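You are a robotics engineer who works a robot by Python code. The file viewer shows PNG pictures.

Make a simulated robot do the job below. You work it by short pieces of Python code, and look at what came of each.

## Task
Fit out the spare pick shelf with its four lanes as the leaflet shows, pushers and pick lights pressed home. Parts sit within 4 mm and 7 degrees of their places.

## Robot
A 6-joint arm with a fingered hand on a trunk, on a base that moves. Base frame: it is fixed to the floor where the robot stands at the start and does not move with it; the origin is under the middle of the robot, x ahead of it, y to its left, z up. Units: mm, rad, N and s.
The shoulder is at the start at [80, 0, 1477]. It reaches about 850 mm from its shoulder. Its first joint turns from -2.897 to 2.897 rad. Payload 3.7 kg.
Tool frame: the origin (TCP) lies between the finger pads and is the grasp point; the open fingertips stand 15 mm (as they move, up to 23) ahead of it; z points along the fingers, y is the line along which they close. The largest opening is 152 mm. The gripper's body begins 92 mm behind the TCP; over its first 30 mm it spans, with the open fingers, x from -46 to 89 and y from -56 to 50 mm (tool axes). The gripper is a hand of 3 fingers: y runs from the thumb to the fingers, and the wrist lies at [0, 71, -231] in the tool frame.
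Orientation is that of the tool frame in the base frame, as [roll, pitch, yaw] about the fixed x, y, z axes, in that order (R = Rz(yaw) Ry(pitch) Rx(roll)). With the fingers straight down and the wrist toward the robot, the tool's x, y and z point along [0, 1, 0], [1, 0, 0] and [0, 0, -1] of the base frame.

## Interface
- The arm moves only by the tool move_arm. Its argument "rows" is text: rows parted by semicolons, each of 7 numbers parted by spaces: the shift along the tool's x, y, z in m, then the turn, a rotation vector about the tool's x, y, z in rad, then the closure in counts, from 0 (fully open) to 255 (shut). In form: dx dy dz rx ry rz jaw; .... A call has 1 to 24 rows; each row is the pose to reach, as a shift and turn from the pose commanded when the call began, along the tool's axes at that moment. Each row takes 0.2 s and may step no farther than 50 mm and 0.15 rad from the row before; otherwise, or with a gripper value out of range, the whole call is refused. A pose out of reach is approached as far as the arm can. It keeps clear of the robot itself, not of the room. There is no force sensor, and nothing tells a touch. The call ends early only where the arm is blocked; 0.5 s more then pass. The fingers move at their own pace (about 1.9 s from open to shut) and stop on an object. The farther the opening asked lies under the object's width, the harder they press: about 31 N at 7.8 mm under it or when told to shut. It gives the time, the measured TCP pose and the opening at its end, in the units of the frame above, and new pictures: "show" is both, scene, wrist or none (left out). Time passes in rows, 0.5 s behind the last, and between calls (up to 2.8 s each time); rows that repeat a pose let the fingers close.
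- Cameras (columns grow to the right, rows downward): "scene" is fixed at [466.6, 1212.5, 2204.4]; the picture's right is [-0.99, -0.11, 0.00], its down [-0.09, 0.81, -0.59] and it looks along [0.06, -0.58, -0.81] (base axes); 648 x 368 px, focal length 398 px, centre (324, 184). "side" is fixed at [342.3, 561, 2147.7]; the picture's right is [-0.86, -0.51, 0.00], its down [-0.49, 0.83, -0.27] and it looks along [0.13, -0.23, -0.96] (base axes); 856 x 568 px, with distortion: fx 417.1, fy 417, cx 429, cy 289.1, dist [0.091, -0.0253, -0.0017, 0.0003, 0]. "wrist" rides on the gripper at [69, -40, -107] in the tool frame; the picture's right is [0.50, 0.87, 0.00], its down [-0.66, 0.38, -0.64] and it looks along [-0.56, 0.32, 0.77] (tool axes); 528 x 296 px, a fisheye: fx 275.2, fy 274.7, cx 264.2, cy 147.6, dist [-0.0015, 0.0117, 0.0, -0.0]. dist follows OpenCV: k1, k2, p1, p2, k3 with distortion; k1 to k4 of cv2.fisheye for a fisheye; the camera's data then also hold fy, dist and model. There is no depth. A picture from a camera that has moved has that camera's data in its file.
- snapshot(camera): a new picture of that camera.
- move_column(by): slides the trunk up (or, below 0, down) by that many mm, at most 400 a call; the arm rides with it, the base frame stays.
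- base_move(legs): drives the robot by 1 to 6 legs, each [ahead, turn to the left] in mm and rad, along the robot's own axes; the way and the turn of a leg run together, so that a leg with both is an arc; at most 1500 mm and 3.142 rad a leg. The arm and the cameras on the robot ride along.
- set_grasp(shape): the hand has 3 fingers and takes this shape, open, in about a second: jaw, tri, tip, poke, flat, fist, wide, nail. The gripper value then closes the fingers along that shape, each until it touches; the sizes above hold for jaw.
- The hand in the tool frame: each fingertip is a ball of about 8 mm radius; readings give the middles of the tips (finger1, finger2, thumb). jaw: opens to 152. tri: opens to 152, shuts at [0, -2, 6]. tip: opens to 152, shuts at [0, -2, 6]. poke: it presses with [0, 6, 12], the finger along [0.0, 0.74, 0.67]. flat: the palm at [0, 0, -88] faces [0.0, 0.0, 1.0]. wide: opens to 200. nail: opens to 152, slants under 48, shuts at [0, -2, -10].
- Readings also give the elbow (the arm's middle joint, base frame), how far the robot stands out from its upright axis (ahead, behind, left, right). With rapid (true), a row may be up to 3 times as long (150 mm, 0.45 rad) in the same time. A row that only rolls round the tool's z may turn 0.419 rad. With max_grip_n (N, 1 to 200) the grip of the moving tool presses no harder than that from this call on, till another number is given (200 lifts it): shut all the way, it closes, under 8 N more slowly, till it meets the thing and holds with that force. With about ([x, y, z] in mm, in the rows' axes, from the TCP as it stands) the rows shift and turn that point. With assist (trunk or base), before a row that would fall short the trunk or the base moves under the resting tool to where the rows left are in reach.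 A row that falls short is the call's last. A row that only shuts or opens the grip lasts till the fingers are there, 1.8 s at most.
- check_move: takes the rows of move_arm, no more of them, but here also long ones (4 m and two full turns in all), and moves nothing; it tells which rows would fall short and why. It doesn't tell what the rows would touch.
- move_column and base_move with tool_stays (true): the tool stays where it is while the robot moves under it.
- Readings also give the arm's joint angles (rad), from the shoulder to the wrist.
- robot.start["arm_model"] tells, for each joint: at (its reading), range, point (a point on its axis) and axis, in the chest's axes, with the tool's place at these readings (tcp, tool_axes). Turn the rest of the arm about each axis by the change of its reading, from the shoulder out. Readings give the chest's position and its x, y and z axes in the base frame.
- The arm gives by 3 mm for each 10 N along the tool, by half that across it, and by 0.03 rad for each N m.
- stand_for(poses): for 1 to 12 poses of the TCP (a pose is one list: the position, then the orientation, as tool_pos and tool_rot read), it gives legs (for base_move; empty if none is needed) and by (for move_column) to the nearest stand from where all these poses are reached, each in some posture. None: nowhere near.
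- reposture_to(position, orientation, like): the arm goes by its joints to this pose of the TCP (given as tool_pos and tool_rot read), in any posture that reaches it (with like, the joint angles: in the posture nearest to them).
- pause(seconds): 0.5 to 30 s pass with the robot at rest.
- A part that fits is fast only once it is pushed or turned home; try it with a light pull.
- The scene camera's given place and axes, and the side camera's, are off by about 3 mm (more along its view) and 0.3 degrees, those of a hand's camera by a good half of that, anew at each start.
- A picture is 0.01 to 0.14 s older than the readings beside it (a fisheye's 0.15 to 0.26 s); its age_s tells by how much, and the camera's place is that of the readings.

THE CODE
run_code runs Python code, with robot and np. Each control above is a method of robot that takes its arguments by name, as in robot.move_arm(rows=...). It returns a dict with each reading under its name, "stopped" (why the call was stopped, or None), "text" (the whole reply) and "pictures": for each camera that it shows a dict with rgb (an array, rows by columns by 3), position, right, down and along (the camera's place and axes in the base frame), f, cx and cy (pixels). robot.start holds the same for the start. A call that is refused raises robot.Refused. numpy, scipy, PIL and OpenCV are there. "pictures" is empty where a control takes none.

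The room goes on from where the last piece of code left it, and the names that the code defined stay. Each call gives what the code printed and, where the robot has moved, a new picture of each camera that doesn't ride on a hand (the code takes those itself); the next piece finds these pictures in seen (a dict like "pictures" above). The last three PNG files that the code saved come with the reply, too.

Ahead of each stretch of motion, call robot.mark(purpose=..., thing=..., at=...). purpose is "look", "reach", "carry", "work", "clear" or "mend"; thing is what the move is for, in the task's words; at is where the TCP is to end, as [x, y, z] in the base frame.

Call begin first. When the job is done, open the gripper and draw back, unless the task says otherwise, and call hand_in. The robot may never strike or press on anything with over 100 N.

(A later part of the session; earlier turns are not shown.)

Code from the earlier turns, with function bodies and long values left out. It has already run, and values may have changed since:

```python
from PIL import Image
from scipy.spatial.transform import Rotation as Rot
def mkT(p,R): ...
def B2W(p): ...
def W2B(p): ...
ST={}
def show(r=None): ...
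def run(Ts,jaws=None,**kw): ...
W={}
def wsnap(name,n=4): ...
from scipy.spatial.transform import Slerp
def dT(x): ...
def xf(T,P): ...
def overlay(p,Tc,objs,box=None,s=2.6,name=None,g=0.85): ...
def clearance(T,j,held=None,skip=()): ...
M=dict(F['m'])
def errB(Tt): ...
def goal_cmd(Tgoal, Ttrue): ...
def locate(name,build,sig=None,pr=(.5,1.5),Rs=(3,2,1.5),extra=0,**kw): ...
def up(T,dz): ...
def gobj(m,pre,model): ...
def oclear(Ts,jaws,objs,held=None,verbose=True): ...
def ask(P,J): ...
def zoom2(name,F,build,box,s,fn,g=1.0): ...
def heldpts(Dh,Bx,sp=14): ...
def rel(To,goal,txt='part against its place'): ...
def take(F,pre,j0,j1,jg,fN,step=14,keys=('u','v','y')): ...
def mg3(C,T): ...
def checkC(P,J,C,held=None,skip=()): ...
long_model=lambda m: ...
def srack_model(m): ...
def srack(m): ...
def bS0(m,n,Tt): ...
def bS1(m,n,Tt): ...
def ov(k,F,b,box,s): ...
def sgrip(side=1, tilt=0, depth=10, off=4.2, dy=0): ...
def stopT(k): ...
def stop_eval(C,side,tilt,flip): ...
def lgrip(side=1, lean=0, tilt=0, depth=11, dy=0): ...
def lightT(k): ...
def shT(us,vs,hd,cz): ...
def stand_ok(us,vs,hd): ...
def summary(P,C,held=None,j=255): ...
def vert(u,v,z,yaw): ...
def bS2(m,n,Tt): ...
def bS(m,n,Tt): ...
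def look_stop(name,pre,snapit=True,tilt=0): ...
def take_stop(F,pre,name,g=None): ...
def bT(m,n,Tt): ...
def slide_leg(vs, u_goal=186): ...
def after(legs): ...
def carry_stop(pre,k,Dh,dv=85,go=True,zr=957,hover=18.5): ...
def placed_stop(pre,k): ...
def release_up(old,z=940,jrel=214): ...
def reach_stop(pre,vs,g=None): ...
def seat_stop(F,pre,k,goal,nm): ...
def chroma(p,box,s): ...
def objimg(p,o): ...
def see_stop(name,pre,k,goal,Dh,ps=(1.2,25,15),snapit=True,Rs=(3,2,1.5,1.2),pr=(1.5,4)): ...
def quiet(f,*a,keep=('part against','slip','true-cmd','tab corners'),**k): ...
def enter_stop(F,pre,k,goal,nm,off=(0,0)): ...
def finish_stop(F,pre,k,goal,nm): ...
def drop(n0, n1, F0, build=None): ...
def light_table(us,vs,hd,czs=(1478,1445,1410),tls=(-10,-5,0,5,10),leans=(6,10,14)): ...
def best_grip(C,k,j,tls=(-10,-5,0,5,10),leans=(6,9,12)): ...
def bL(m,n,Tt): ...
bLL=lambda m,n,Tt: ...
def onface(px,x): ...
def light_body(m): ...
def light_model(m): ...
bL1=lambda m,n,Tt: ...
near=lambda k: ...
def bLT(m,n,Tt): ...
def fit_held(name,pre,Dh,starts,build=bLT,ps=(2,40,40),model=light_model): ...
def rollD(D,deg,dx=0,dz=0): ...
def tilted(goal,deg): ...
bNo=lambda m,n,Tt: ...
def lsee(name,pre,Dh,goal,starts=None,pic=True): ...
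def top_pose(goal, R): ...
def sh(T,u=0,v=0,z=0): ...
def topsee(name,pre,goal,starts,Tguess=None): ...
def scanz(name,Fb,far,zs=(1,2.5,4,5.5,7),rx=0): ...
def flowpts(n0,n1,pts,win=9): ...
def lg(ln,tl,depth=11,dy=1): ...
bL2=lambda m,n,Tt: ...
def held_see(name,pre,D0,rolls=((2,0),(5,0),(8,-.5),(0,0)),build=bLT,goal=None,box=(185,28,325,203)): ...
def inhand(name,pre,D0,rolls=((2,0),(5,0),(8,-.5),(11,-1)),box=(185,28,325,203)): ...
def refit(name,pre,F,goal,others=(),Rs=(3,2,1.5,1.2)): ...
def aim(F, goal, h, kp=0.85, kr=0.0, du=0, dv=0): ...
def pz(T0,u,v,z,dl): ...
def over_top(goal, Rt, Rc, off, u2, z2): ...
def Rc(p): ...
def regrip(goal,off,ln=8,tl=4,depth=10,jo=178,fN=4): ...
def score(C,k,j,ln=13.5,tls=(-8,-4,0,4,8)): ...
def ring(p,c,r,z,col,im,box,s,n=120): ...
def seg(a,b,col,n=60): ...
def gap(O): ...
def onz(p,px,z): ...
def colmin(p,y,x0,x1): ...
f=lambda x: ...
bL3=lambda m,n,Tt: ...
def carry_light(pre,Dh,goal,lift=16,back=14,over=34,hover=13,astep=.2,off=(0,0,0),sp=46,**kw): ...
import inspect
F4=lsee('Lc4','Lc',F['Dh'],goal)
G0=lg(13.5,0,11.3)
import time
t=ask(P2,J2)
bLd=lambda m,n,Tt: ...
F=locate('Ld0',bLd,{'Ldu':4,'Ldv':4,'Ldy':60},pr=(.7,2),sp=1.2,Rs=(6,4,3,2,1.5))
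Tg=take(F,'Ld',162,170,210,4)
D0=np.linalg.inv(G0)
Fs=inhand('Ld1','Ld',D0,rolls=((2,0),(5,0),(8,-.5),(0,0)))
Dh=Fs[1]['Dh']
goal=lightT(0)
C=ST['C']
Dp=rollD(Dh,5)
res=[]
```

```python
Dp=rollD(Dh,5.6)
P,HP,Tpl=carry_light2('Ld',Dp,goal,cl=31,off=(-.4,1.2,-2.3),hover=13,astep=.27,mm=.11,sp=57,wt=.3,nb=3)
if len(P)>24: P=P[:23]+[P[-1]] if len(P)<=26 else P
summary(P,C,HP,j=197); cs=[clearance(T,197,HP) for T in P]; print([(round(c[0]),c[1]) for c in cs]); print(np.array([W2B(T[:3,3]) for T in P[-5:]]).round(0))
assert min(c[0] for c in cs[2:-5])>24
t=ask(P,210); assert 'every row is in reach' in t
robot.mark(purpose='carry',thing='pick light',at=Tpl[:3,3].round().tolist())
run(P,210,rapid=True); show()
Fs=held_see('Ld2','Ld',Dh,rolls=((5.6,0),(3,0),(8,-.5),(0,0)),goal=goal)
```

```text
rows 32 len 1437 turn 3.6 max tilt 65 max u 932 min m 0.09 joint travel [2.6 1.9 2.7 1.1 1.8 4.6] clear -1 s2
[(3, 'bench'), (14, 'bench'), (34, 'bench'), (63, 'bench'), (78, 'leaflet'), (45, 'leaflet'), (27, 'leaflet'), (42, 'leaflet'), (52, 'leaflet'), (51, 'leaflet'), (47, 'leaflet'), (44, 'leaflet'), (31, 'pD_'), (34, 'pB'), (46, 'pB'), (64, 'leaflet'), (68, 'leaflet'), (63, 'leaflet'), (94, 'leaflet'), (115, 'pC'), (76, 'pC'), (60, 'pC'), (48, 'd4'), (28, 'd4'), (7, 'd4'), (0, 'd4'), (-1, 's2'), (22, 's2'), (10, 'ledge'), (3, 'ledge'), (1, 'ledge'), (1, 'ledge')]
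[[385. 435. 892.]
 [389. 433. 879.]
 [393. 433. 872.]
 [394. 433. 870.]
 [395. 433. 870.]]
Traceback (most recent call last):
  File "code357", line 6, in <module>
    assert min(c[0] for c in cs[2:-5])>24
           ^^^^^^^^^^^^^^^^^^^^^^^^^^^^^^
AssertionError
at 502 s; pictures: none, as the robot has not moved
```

```python
from scipy.interpolate import CubicSpline
Dp=rollD(Dh,5); HP=heldpts(Dp,light_body(M)[1]); P0=res[0]; n=len(P0)
cs_=CubicSpline(np.arange(n),np.array([T[:3,3] for T in P0])); sl=Slerp(np.arange(n),Rot.from_matrix(np.array([T[:3,:3] for T in P0])))
xs=np.r_[0,np.linspace(1,19,17),20,21,22,23,24,26]
P=[mkT(cs_(x),sl(x).as_matrix()) for x in xs]
summary(P,C,HP,j=197); cs=[clearance(T,197,HP) for T in P]; print([(round(c[0]),c[1]) for c in cs])
assert min(c[0] for c in cs[2:-4])>24
t=ask(P,210); assert 'every row is in reach' in t
robot.mark(purpose='carry',thing='pick light',at=(goal@np.linalg.inv(Dp))[:3,3].round().tolist())
run(P,210,rapid=True); show()
Fs=held_see('Ld2','Ld',Dh,rolls=((5.6,0),(3,0),(8,-.5),(0,0)),goal=goal)
```

```text
rows 24 len 997 turn 3.7 max tilt 59 max u 932 min m 0.09 joint travel [2.4 1.6 2.8 1.1 1.1 4.5] clear 29 pA
[(4, 'bench'), (17, 'bench'), (38, 'bench'), (61, 'bench'), (58, 'leaflet'), (37, 'leaflet'), (30, 'leaflet'), (45, 'pA'), (40, 'pA'), (29, 'pA'), (32, 'pD_'), (40, 'pD_'), (33, 'pB'), (53, 'd2'), (52, 'd3'), (43, 'd3'), (30, 'd3'), (32, 's2'), (32, 's2'), (27, 's2'), (22, 'ledge'), (10, 'ledge'), (3, 'ledge'), (1, 'ledge')]
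every row is in reach
fingertips at the last pose, as now bent (base frame): [[484.0, 367.0, 867.0], [477.0, 328.0, 868.0], [446.0, 355.0, 862.0]]
t 507.1 at [395.4 433.2 870.8] meas-cmd [1. 0. 1.] [-5.  1.  1.] open 32.1 chest 1403.3
t 507.1 stopped None tcpB [395.4 433.2 870.8] rot [3.017, -0.007, 1.373] open 32.1 q [-1.674, 0.305, 0.0, 1.478, 0.581, -1.723, 1.716]
  tips [[18.0, 9.9, 4.3], [-18.0, 10.1, 4.6], [-0.3, -25.3, 6.0]] base [368.2  37.7] -3.9 chest z 1403.3
Ldu=389.77(0.14) Ldv=431.60(0.19) Ldz=844.89(0.24) Ldy=-4.51(2.33) Ldry=-31.65(4.26) Ldrx=-2.42(4.89)
   Ld2 n 3906 med 0.38 corr [-2.  -0.   0.7  0.1 -4.3  1.2]
Ldu=389.65(0.15) Ldv=431.22(0.21) Ldz=844.39(0.28) Ldy=-2.29(2.89) Ldry=21.65(4.54) Ldrx=-13.16(4.44)
   Ld2 n 3832 med 0.39 corr [-2.  -0.   0.7  0.1 -4.3  1.2]
Ldu=389.79(0.14) Ldv=431.61(0.19) Ldz=844.90(0.24) Ldy=-4.28(2.32) Ldry=-32.75(4.29) Ldrx=-2.30(4.89)
   Ld2 n 3905 med 0.39 corr [-2.  -0.   0.7  0.1 -4.3  1.2]
Ldu=389.62(0.15) Ldv=431.21(0.21) Ldz=844.37(0.29) Ldy=-2.32(2.94) Ldry=23.09(4.59) Ldrx=-13.30(4.49)
   Ld2 n 3837 med 0.39 corr [-2.  -0.   0.7  0.1 -4.3  1.2]
part against its place mm [-0.78 -0.14 10.68] mrad [ -2.5 -31.6  -2.4]
   slip mm [ 1.79 -0.32 -0.23] mrad [   7.5 -118.9   -1.8]
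part against its place mm [-0.89 -0.52 10.19] mrad [-13.2  21.7   0. ]
   slip mm [ 1.71 -0.7  -0.74] mrad [ -3.4 -65.6   0.4]
part against its place mm [-0.76 -0.13 10.7 ] mrad [ -2.3 -32.8  -2.1]
   slip mm [ 1.81 -0.31 -0.21] mrad [   7.6 -120.    -1.6]
part against its place mm [-0.92 -0.53 10.17] mrad [-13.3  23.1   0. ]
   slip mm [ 1.7  -0.71 -0.76] mrad [ -3.5 -64.2   0.4]
true-cmd (array([ 0.93, -0.78,  0.29]), array([-9.8,  0. , -0.4]))
at 507 s; pictures: scene, side, a.png
```

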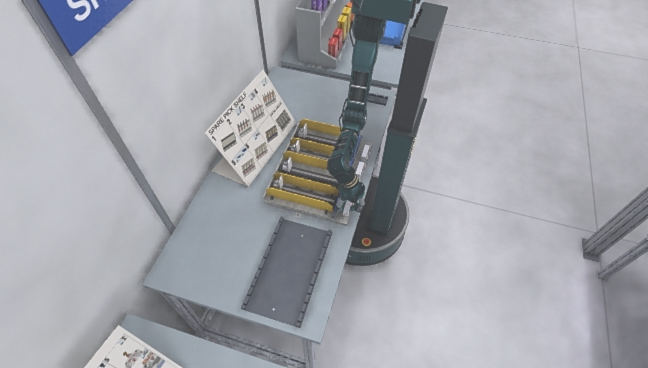

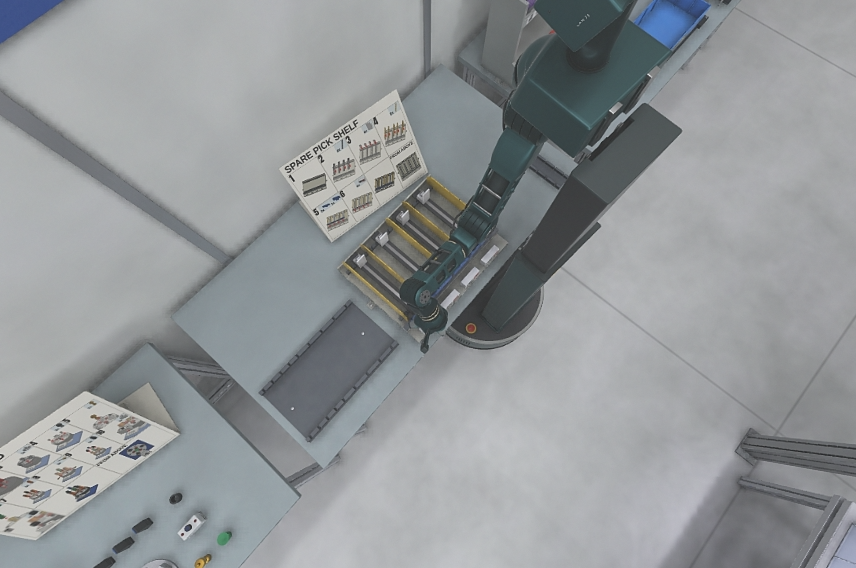

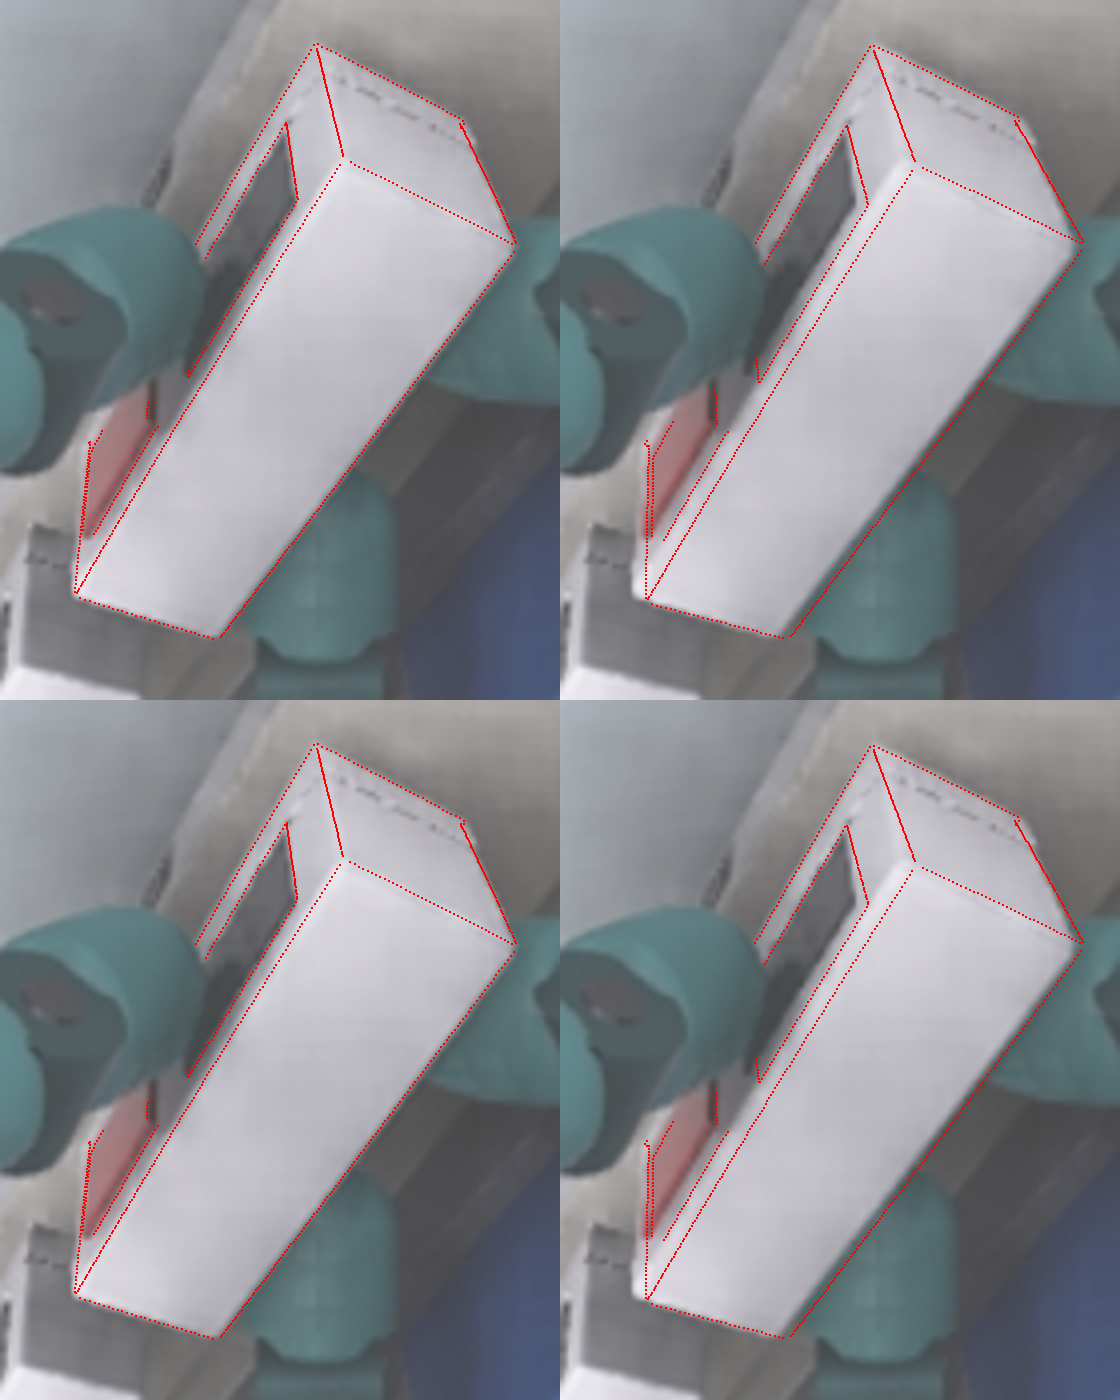

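```python
F2=Fs[0]; F2r=refit('Ld2','Ld',F2,goal,others=('Lc','La'))
zoom2('Ld2',F2r,bLT,(0,0,528,296),1.3,'b.png')
Image.fromarray(overlay(W['Ld2'],F2r['Tc']['Ld2'],bLT(F2r['m'],'Ld2',0),s=2.6)).save('a.png')
```

```text
part against its place mm [-0.91 -0.38 11.03] mrad [  1.1 -30.2  -2.7]
true-cmd (array([ 0.83, -1.07,  0.63]), array([-7.8,  0.6, -0.8]))
Lc mm [-0.11 -0.18  0.31] mrad [-0.  -1.1 -5.6]
La mm [-0.07 -0.05 -0.14] mrad [ 0.  -9.1  1. ]
{'s0': (np.float64(-0.2), np.float64(1.5), 21), 's1': (np.float64(0.0), np.float64(-0.3), -1), 's2': (np.float64(0.4), np.float64(-1.2), 0), 's3': (np.float64(0.0), np.float64(-0.9), 10)} {0: -2, 1: -6, 2: -7, 3: 13, 4: 3}
at 507 s; pictures: b.png, a.png
```

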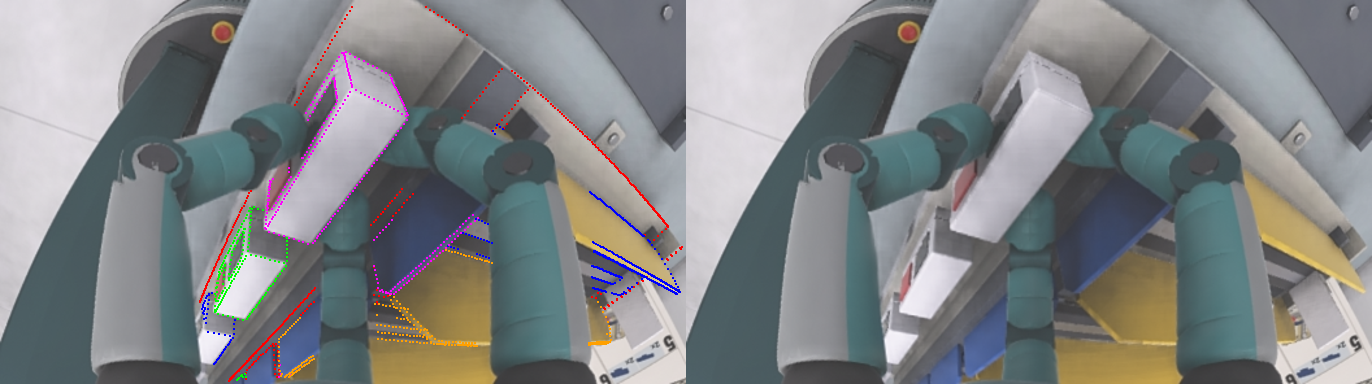

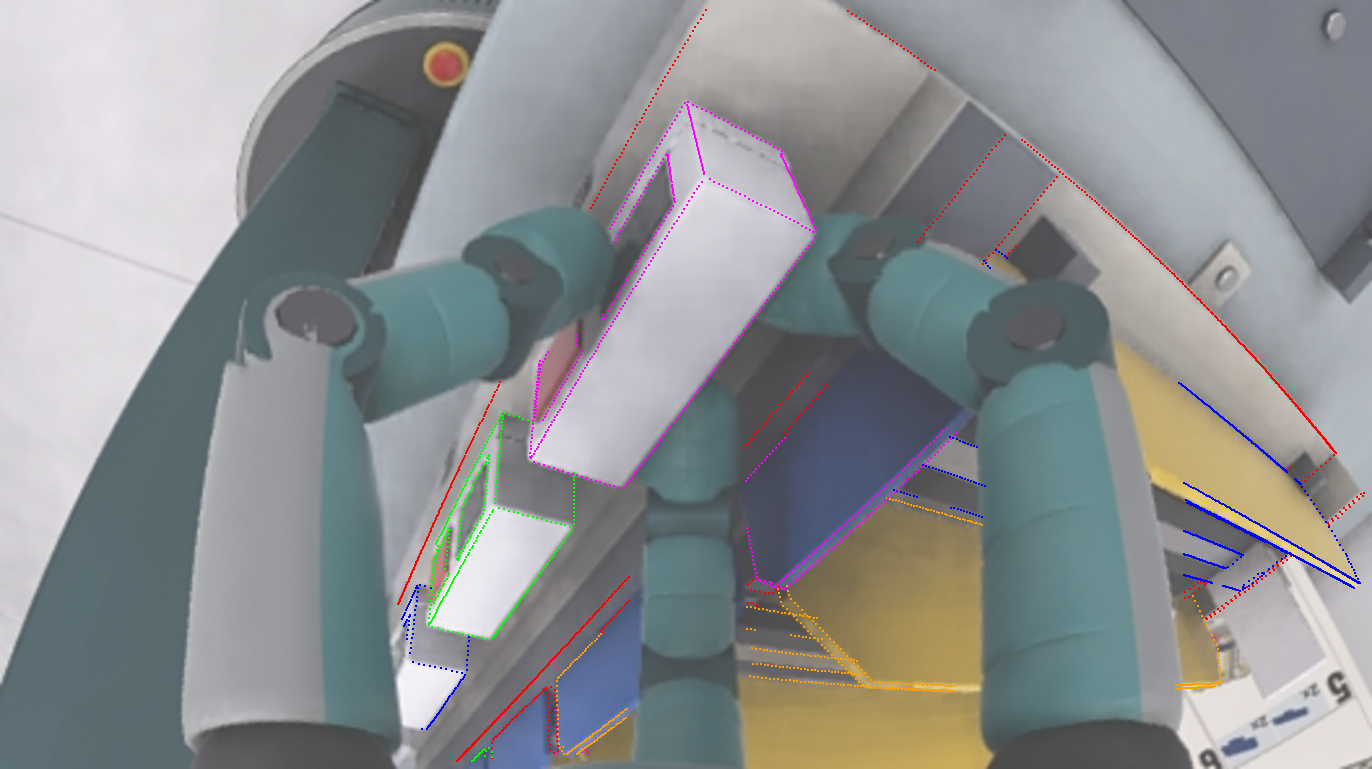

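```python
T1=sh(ST['cmd'],.9,0,-2.4)
robot.mark(purpose='carry',thing='pick light',at=T1[:3,3].round().tolist())
run([T1],210)
F3=lsee('Ld3','Ld',F2['Dh'],goal)
F3r=refit('Ld3','Ld',F3,goal,others=('Lc','La'))
```

```text
t 507.8 at [396.5 432.9 869. ] meas-cmd [ 1.1 -0.3  1.6] [-4.  1.  0.] open 32.0 chest 1403.3
Ldu=390.62(0.14) Ldv=431.99(0.18) Ldz=843.07(0.23) Ldy=-3.22(2.37) Ldry=-23.86(4.31) Ldrx=-5.89(4.55)
   Ld3 n 3828 med 0.35 corr [-0.3 -0.5  1.4 -2.  -3.3 -1.1]
part against its place mm [0.08 0.25 8.87] mrad [ -5.9 -23.9  -1.1]
   slip mm [-0.07 -0.09  0.01] mrad [-5.1  8.9  0.4]
true-cmd (array([ 0.92, -0.33,  0.88]), array([-8.2, -1.1,  0.6]))
part against its place mm [0.01 0.08 9.11] mrad [ -2.2 -21.2  -0.9]
true-cmd (array([ 0.91, -0.56,  1.1 ]), array([-6.3, -0.2,  0.7]))
Lc mm [-0.06 -0.16  0.24] mrad [ 0.   2.9 -4.2]
La mm [-0.03 -0.02 -0.2 ] mrad [-0.  -6.2 -0.1]
{'s0': (np.float64(-0.1), np.float64(0.9), 7), 's1': (np.float64(0.1), np.float64(-0.1), 0), 's2': (np.float64(0.3), np.float64(-1.2), -1), 's3': (np.float64(0.1), np.float64(-0.5), 9)} {0: -2, 1: -6, 2: -6, 3: 7, 4: 3}
at 508 s; pictures: scene, side, a.png
```

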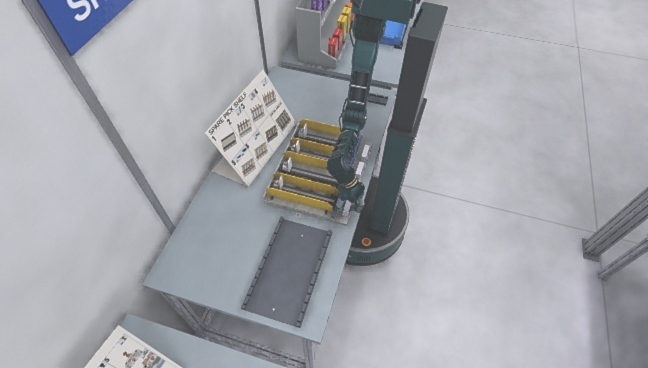

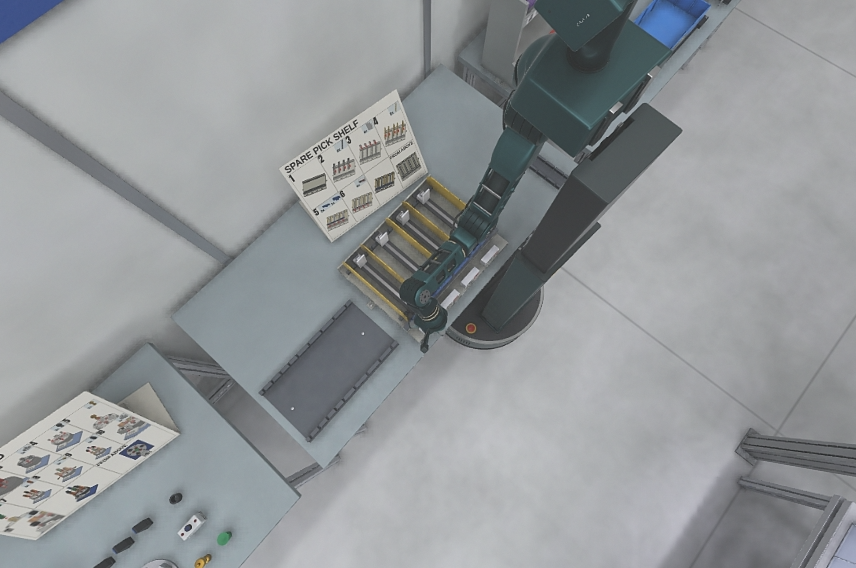

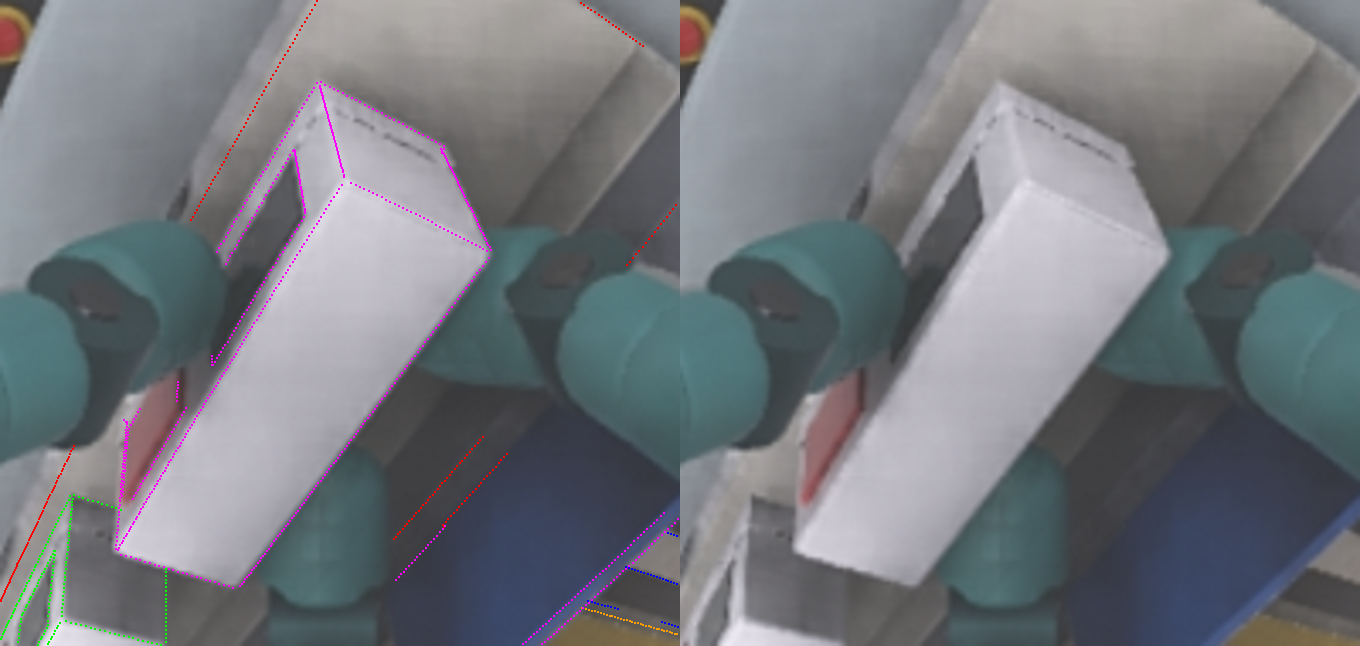

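```python
T0=ST['cmd'].copy(); P=[sh(T0,0,-.15,-2.8),sh(T0,.1,-.2,-5.2),sh(T0,.5,-.2,-7.2)]
robot.mark(purpose='carry',thing='pick light',at=P[-1][:3,3].round().tolist())
run(P,210)
F4=lsee('Ld4','Ld',F3['Dh'],goal,starts=[F3['Dh']@dT([.3,0,1,0,-20,0]),rollD(F3['Dh'],4,0,1.5)])
```

```text
t 508.9 at [396.  432.5 861.8] meas-cmd [ 0.1 -0.5  1.6] [-3.  2.  0.] open 32.4 chest 1403.3
Ldu=390.82(0.14) Ldv=431.05(0.18) Ldz=838.73(0.24) Ldy=2.06(2.33) Ldry=-45.22(4.32) Ldrx=18.36(3.57)
   Ld4 n 3875 med 0.36 corr [-1.7 -0.1  0.7 -1.5 -3.4 -0.9]
Ldu=390.91(0.14) Ldv=431.08(0.18) Ldz=838.78(0.24) Ldy=3.46(2.30) Ldry=-50.74(4.46) Ldrx=18.29(3.58)
   Ld4 n 3880 med 0.37 corr [-1.7 -0.1  0.7 -1.6 -3.4 -0.8]
part against its place mm [ 0.28 -0.69  4.52] mrad [ 18.5 -45.2   4.7]
   slip mm [0.55 0.5  1.12] mrad [ 22.7 -22.1   4.4]
part against its place mm [ 0.37 -0.66  4.58] mrad [ 18.4 -50.7   6.1]
   slip mm [0.63 0.53 1.18] mrad [ 22.7 -27.6   5.9]
true-cmd (array([ 0.12, -1.61,  2.59]), array([-6.5, -0.4,  1.6]))
at 509 s; pictures: scene, side, a.png
```

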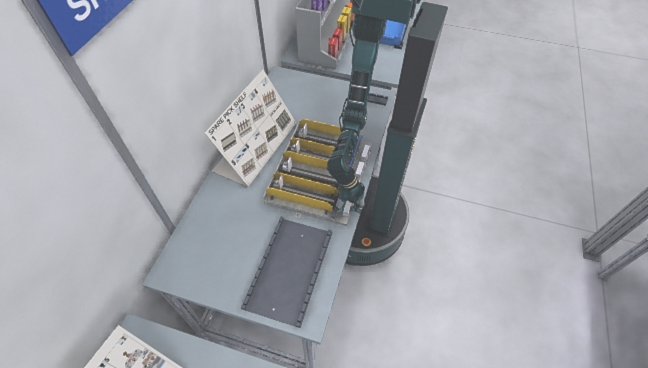

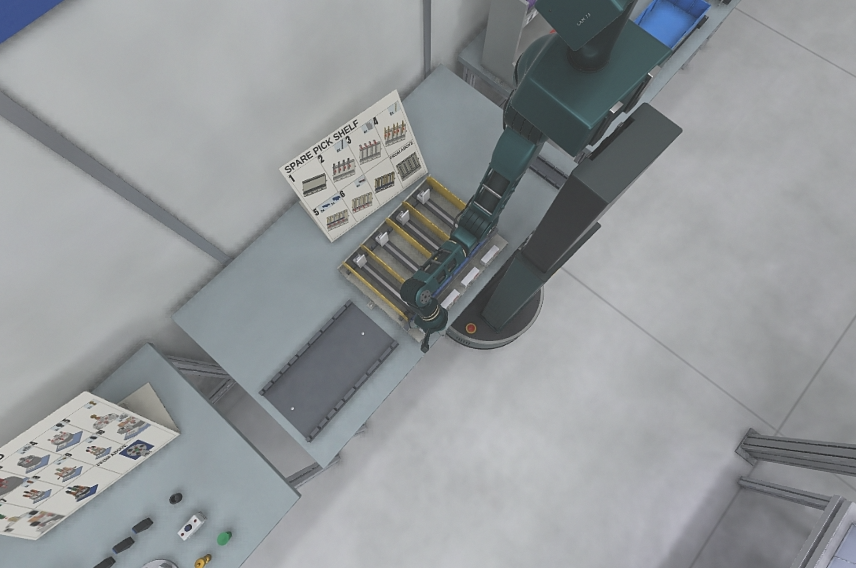

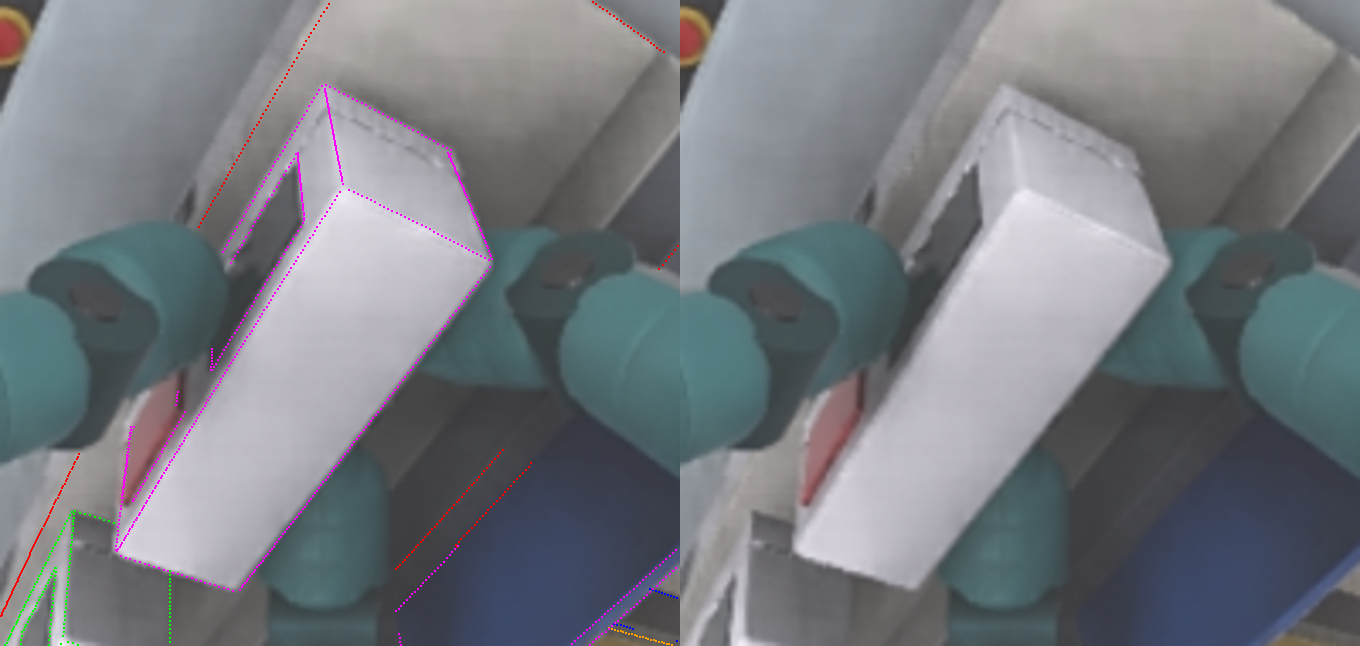

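```python
off=B2W([-.2,-1.0,.8]); T0=ST['cmd'].copy(); Rt=F4['Tn'][:3,:3]; Rc_=T0[:3,:3]
Tt_=over_top(goal,Rt,Rc_,off,4.6,52.5)
Te=sh(T0,.8,0,1.5)
print('tips at top pose',W2B(xf(mkT(Tt_[:3,3]+off,Rt),np.array([[5.5,3.2,6],[-5.5,3.2,6],[0,-5.5,6.]]))-goal[:3,3]).round(1))
# with the hand upright the thumb is the lowest tip: centre the three tips along the light
S_=W2B(xf(mkT(Tt_[:3,3]+off,Rt),np.array([[5.5,3.2,6],[-5.5,3.2,6],[0,-5.5,6.]]))-goal[:3,3]); Tt_=sh(Tt_,0,-S_[:,1].mean()*.8,0)
print(W2B(Tt_[:3,3]-Te[:3,3]).round(1))
Tm=up(Te,14); Tu=mkT(np.r_[(Te[:2,3]+Tt_[:2,3])/2,Tt_[2,3]-2],Rc_)
P=[Te,Te,Tm,Tu,Tt_,Tt_]; J=[210,178,178,178,178,255]
cl_=[oclear([mkT(T_[:3,3]+off,T_[:3,:3])],j,near(3),verbose=False).min().round(1) for T_,j in zip(P,J)]; print(cl_,min(mg3(ST['C'],T_) for T_ in P))
assert min(cl_)>.8
t=ask(P,J); assert 'every row is in reach' in t
robot.mark(purpose='work',thing='pick light',at=Tt_[:3,3].round().tolist())
run(P,J); show()
Fs=topsee('Ld5','Ld',goal,[(2,0,4.5),(0,0,5),(6,0,4.5)])
```

```text
tips at top pose [[ 4.7  8.2 52.6]
 [ 4.6 -2.8 52.5]
 [-4.   2.8 51.4]]
[-5.2  0.3 29.8]
[np.float64(6.8), np.float64(4.7), np.float64(5.9), np.float64(10.2), np.float64(12.9), np.float64(24.5)] 0.23267542851459733
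every row is in reach
fingertips at the last pose, as now bent (base frame): [[480.0, 366.0, 890.0], [474.0, 331.0, 890.0], [444.0, 355.0, 884.0]]
t 513.1 at [391.5 432.  893.2] meas-cmd [ 0.  -1.2  1.7] [-5. -1.  0.] open 0.0 chest 1403.3
t 513.1 stopped None tcpB [391.5 432.  893.2] rot [3.015, -0.007, 1.372] open 0.0 q [-1.681, 0.311, 0.0, 1.555, 0.588, -1.787, 1.768]
  tips [[6.1, 3.1, 6.5], [-6.9, 3.3, 6.4], [-0.1, -7.2, 6.9]] base [368.2  37.7] -3.9 chest z 1403.3
Ldu=390.75(0.18) Ldv=431.23(0.21) Ldz=839.07(0.58) Ldy=0.41(4.00) Ldry=-35.10(5.88) Ldrx=13.09(5.77)
   Ld5 n 3725 med 0.38 corr [-1.   0.9  0.9 -0.6 -2.7  0.6]
Ldu=390.69(0.18) Ldv=431.26(0.21) Ldz=839.22(0.58) Ldy=0.63(4.01) Ldry=-34.60(5.88) Ldrx=12.60(5.76)
   Ld5 n 3727 med 0.38 corr [-1.   0.9  0.9 -0.6 -2.6  0.6]
Ldu=390.79(0.18) Ldv=431.27(0.20) Ldz=839.20(0.59) Ldy=0.32(3.94) Ldry=-39.29(5.85) Ldrx=13.38(5.74)
   Ld5 n 3721 med 0.38 corr [-1.   0.9  1.  -0.7 -2.7  0.6]
part against its place mm [ 0.21 -0.51  4.87] mrad [ 13.1 -35.1   2.8]
part against its place mm [ 0.15 -0.48  5.02] mrad [ 12.7 -34.6   3. ]
part against its place mm [ 0.25 -0.47  5.  ] mrad [ 13.4 -39.3   2.8]
true-cmd (array([ 1.47, -1.25,  1.27]), array([-8.1, -0.9,  0.2])) tips [[6.3, 6.4, 52.5], [6.4, -6.6, 52.6], [-3.9, 0.3, 50.8]]
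at 513 s; pictures: scene, side, a.png
```

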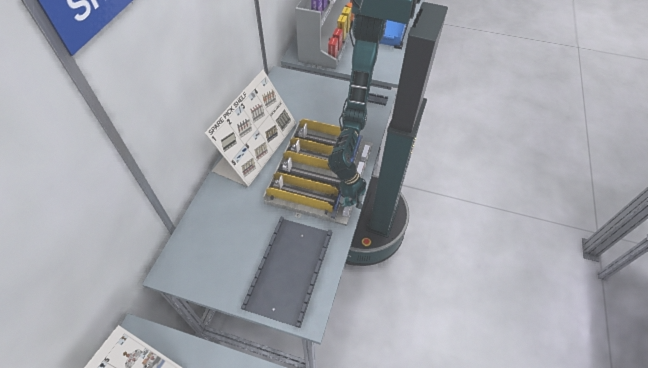

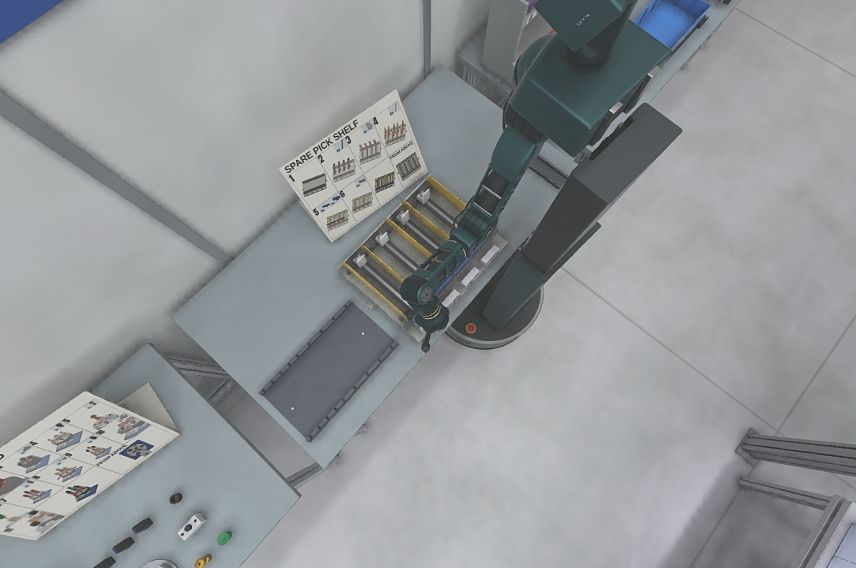

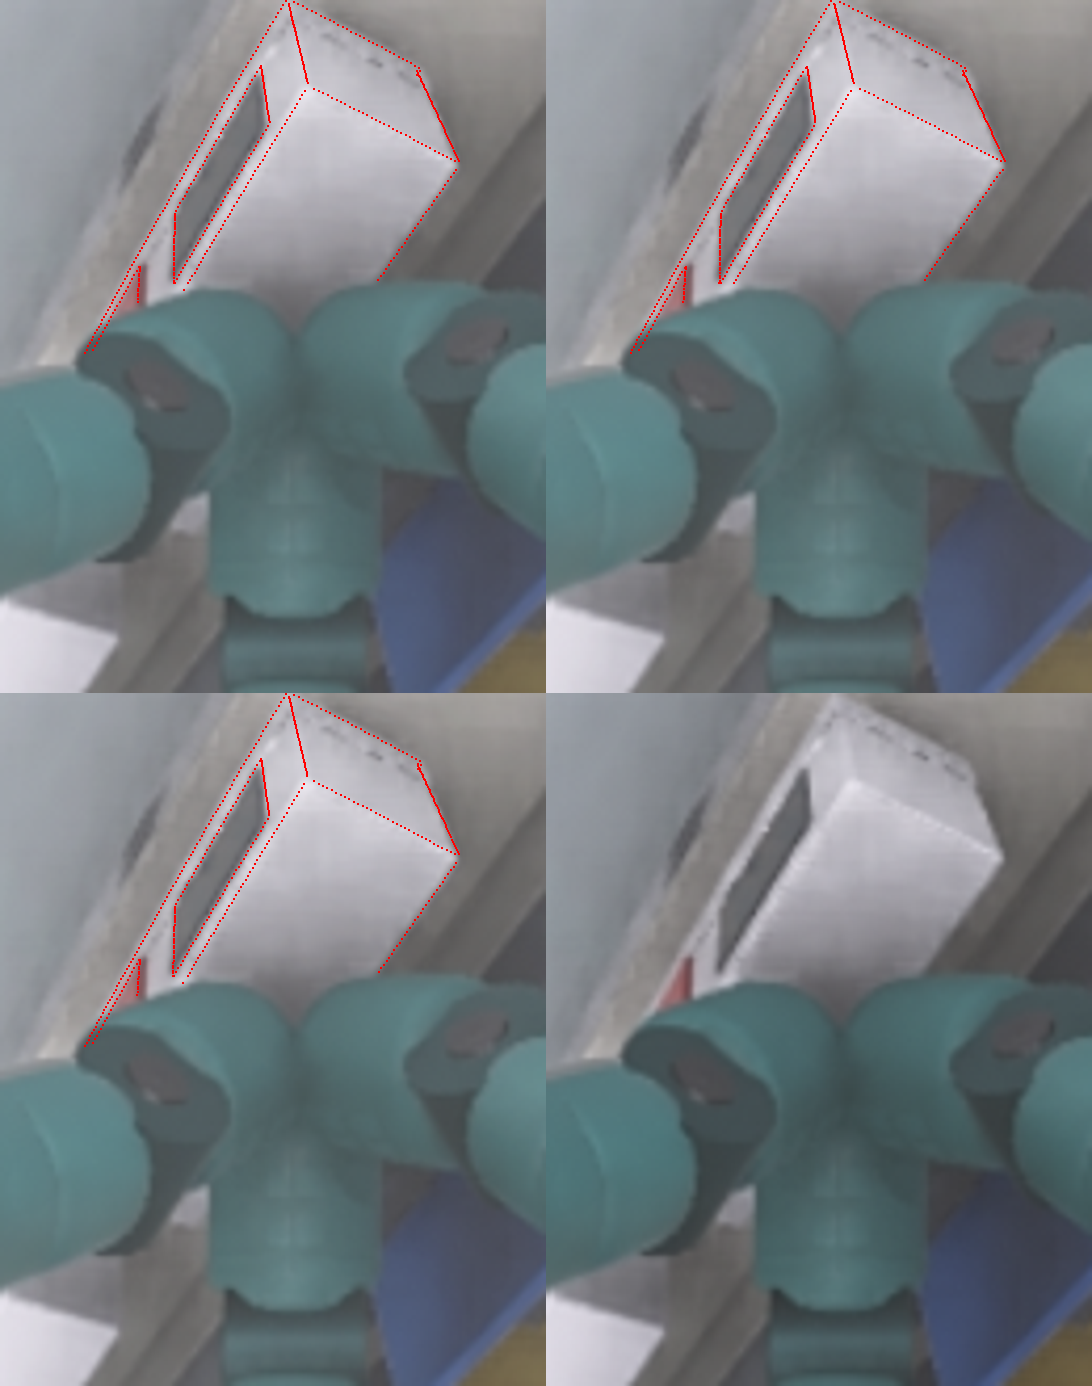

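```python
T0=ST['cmd'].copy(); P=[sh(T0,.1,0,-3.5),sh(T0,.5,0,-8.5),sh(T0,.9,0,-13),sh(T0,1.2,0,-17),sh(T0,1.2,0,-19.6)]
robot.mark(purpose='work',thing='pick light',at=P[-1][:3,3].round().tolist())
run(P,255,max_grip_n=30); show()
Fs=topsee('Ld6','Ld',goal,[(0,0,0),(2,0,2.5),(4,0,0.5)])
```

```text
t 514.3 at [392.9 434.8 880.9] meas-cmd [0.2 1.6 9. ] [3. 5. 1.] open 0.0 chest 1403.1
t 514.3 stopped None tcpB [392.9 434.8 880.9] rot [3.021, -0.015, 1.373] open 0.0 q [-1.677, 0.309, 0.0, 1.51, 0.585, -1.745, 1.737]
  tips [[5.4, 2.4, 6.1], [-4.5, 3.2, 5.8], [0.3, -5.5, 5.9]] base [368.2  37.7] -3.9 chest z 1403.1
Ldu=390.67(0.17) Ldv=431.34(0.20) Ldz=835.22(0.53) Ldy=-2.11(3.81) Ldry=-7.24(5.83) Ldrx=-18.84(5.97)
   Ld6 n 3760 med 0.40 corr [-1.9  0.3 -0.5 -3.6 -7.2 -0.3]
Ldu=390.58(0.17) Ldv=431.45(0.20) Ldz=835.73(0.54) Ldy=-1.28(3.79) Ldry=-10.06(5.86) Ldrx=-20.63(5.84)
   Ld6 n 3759 med 0.40 corr [-1.9  0.3 -0.5 -3.5 -7.1 -0.3]
Ldu=390.68(0.17) Ldv=431.37(0.20) Ldz=835.39(0.53) Ldy=-1.99(3.77) Ldry=-10.58(5.83) Ldrx=-19.45(5.95)
   Ld6 n 3757 med 0.40 corr [-1.9  0.3 -0.5 -3.6 -7.2 -0.3]
part against its place mm [ 0.13 -0.4   1.02] mrad [-18.8  -7.2  -0. ]
part against its place mm [ 0.04 -0.29  1.53] mrad [-20.6 -10.1   0.8]
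part against its place mm [ 0.14 -0.37  1.19] mrad [-19.4 -10.6   0.1]
true-cmd (array([ 1.01, -0.41,  9.69]), array([-4.8,  0.9,  0.1])) tips [[6.3, 6.5, 41.7], [7.0, -3.4, 42.0], [-1.6, 1.5, 40.8]]
at 514 s; pictures: scene, side, a.png
```

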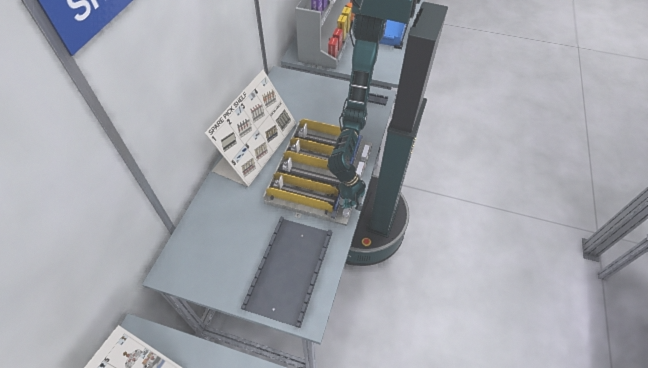

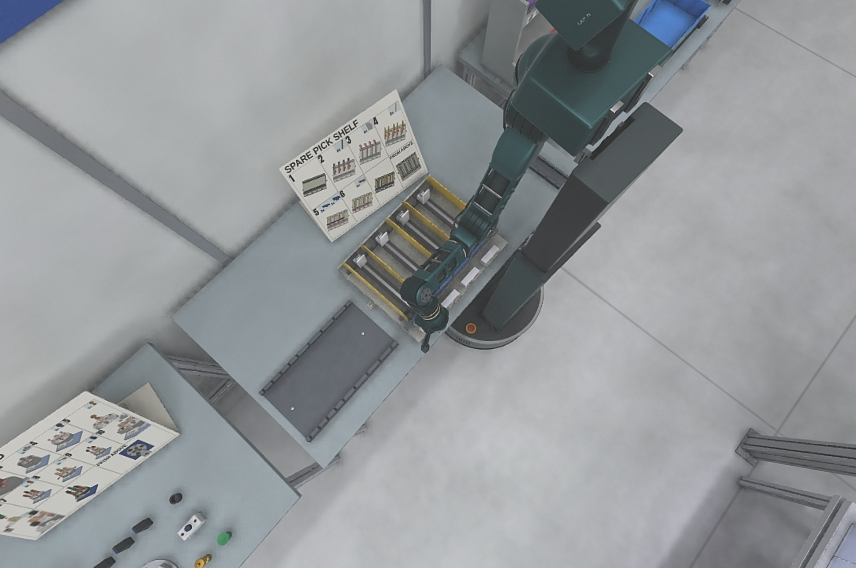

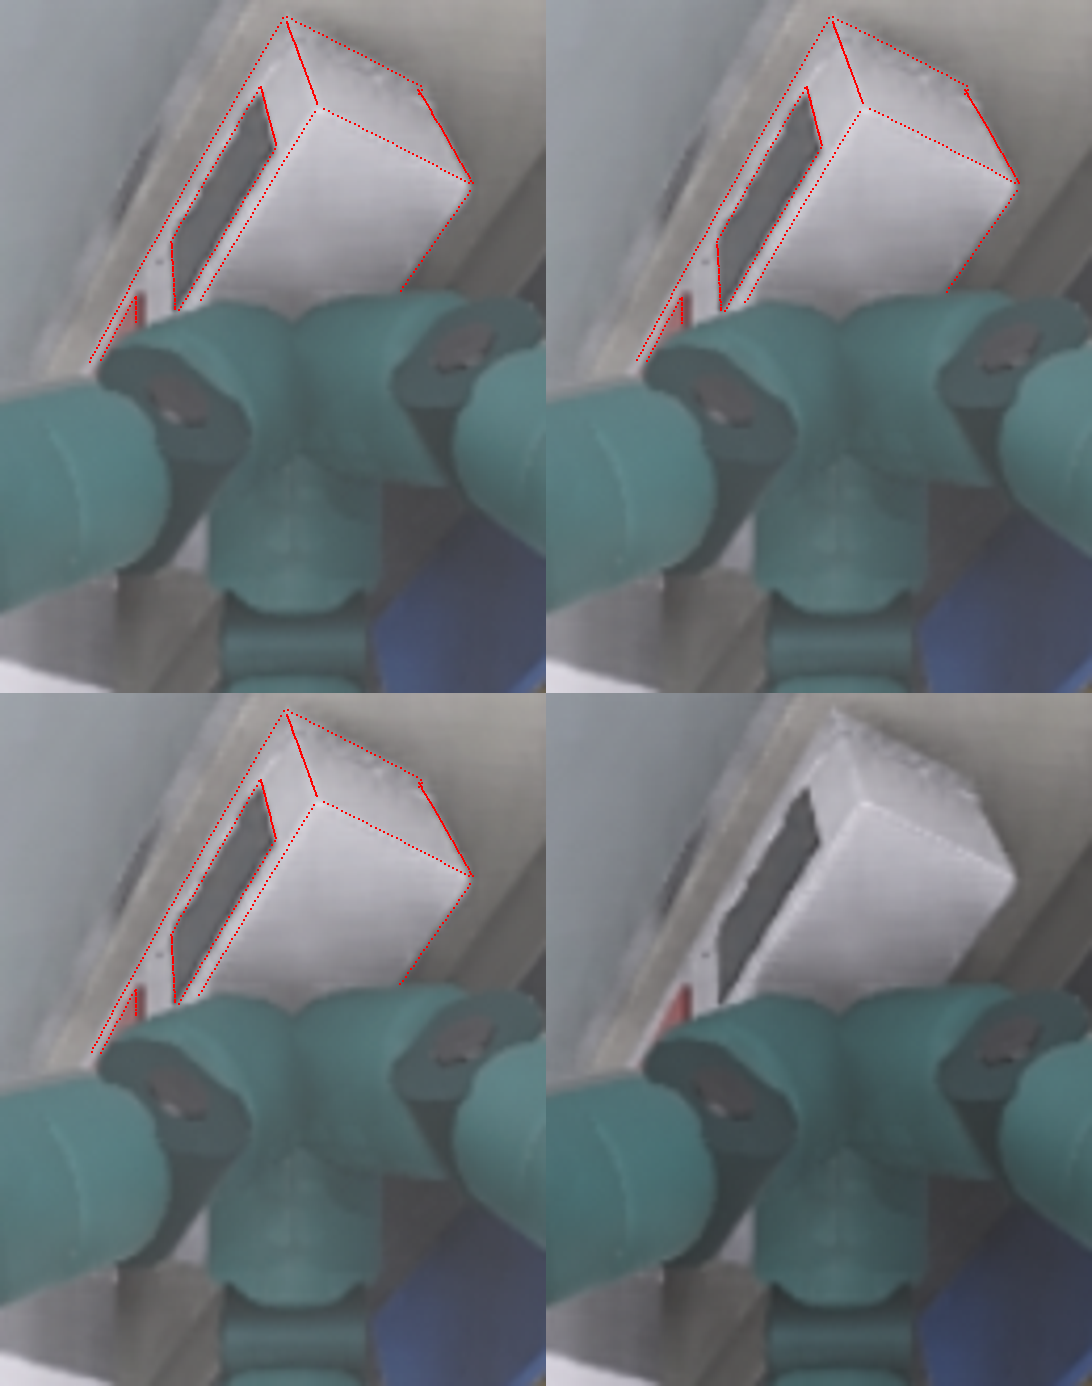

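```python
off=B2W([.5,-.7,1.0])
G,Gc=regrip(goal,off,ln=8,tl=1)
D0=np.linalg.inv(G)@goal
Fa=lsee('Ld7','Ld',D0,goal)
```

```text
[np.float64(18.4), np.float64(20.3), np.float64(7.5), np.float64(7.5), np.float64(6.4), np.float64(5.5), np.float64(4.9), np.float64(7.3)] 0.2534638204465911
every row is in reach
fingertips at the last pose, as now bent (base frame): [[475.0, 355.0, 857.0], [473.0, 344.0, 857.0], [466.0, 351.0, 856.0]]
t 517.2 at [395.5 432.  863.1] meas-cmd [-0.5 -1.4  2. ] [-0.  0.  2.] open 31.6 chest 1402.7
t 517.2 stopped None tcpB [395.5 432.  863.1] rot [3.002, -0.017, 1.38] open 31.6 q [-1.679, 0.293, 0.0, 1.466, 0.562, -1.696, 1.695]
  tips [[18.4, 11.1, 6.3], [-19.1, 11.0, 4.9], [-0.3, -25.5, 6.2]] base [368.2  37.7] -3.9 chest z 1402.7
Ldu=390.90(0.15) Ldv=431.04(0.20) Ldz=833.57(0.25) Ldy=-4.44(2.76) Ldry=-9.74(4.71) Ldrx=-19.48(4.43)
   Ld7 n 3807 med 0.33 corr [-1.8  0.   1.5 -0.8 -3.2 -0.5]
part against its place mm [ 0.36 -0.7  -0.63] mrad [-19.5  -9.7  -2.4]
   slip mm [-0.13  0.71 -0.4 ] mrad [-15.5  -8.5  -3.2]
true-cmd (array([ 0.96, -1.99,  0.77]), array([-4. , -1.2,  0.8]))
at 517 s; pictures: scene, side, a.png
```

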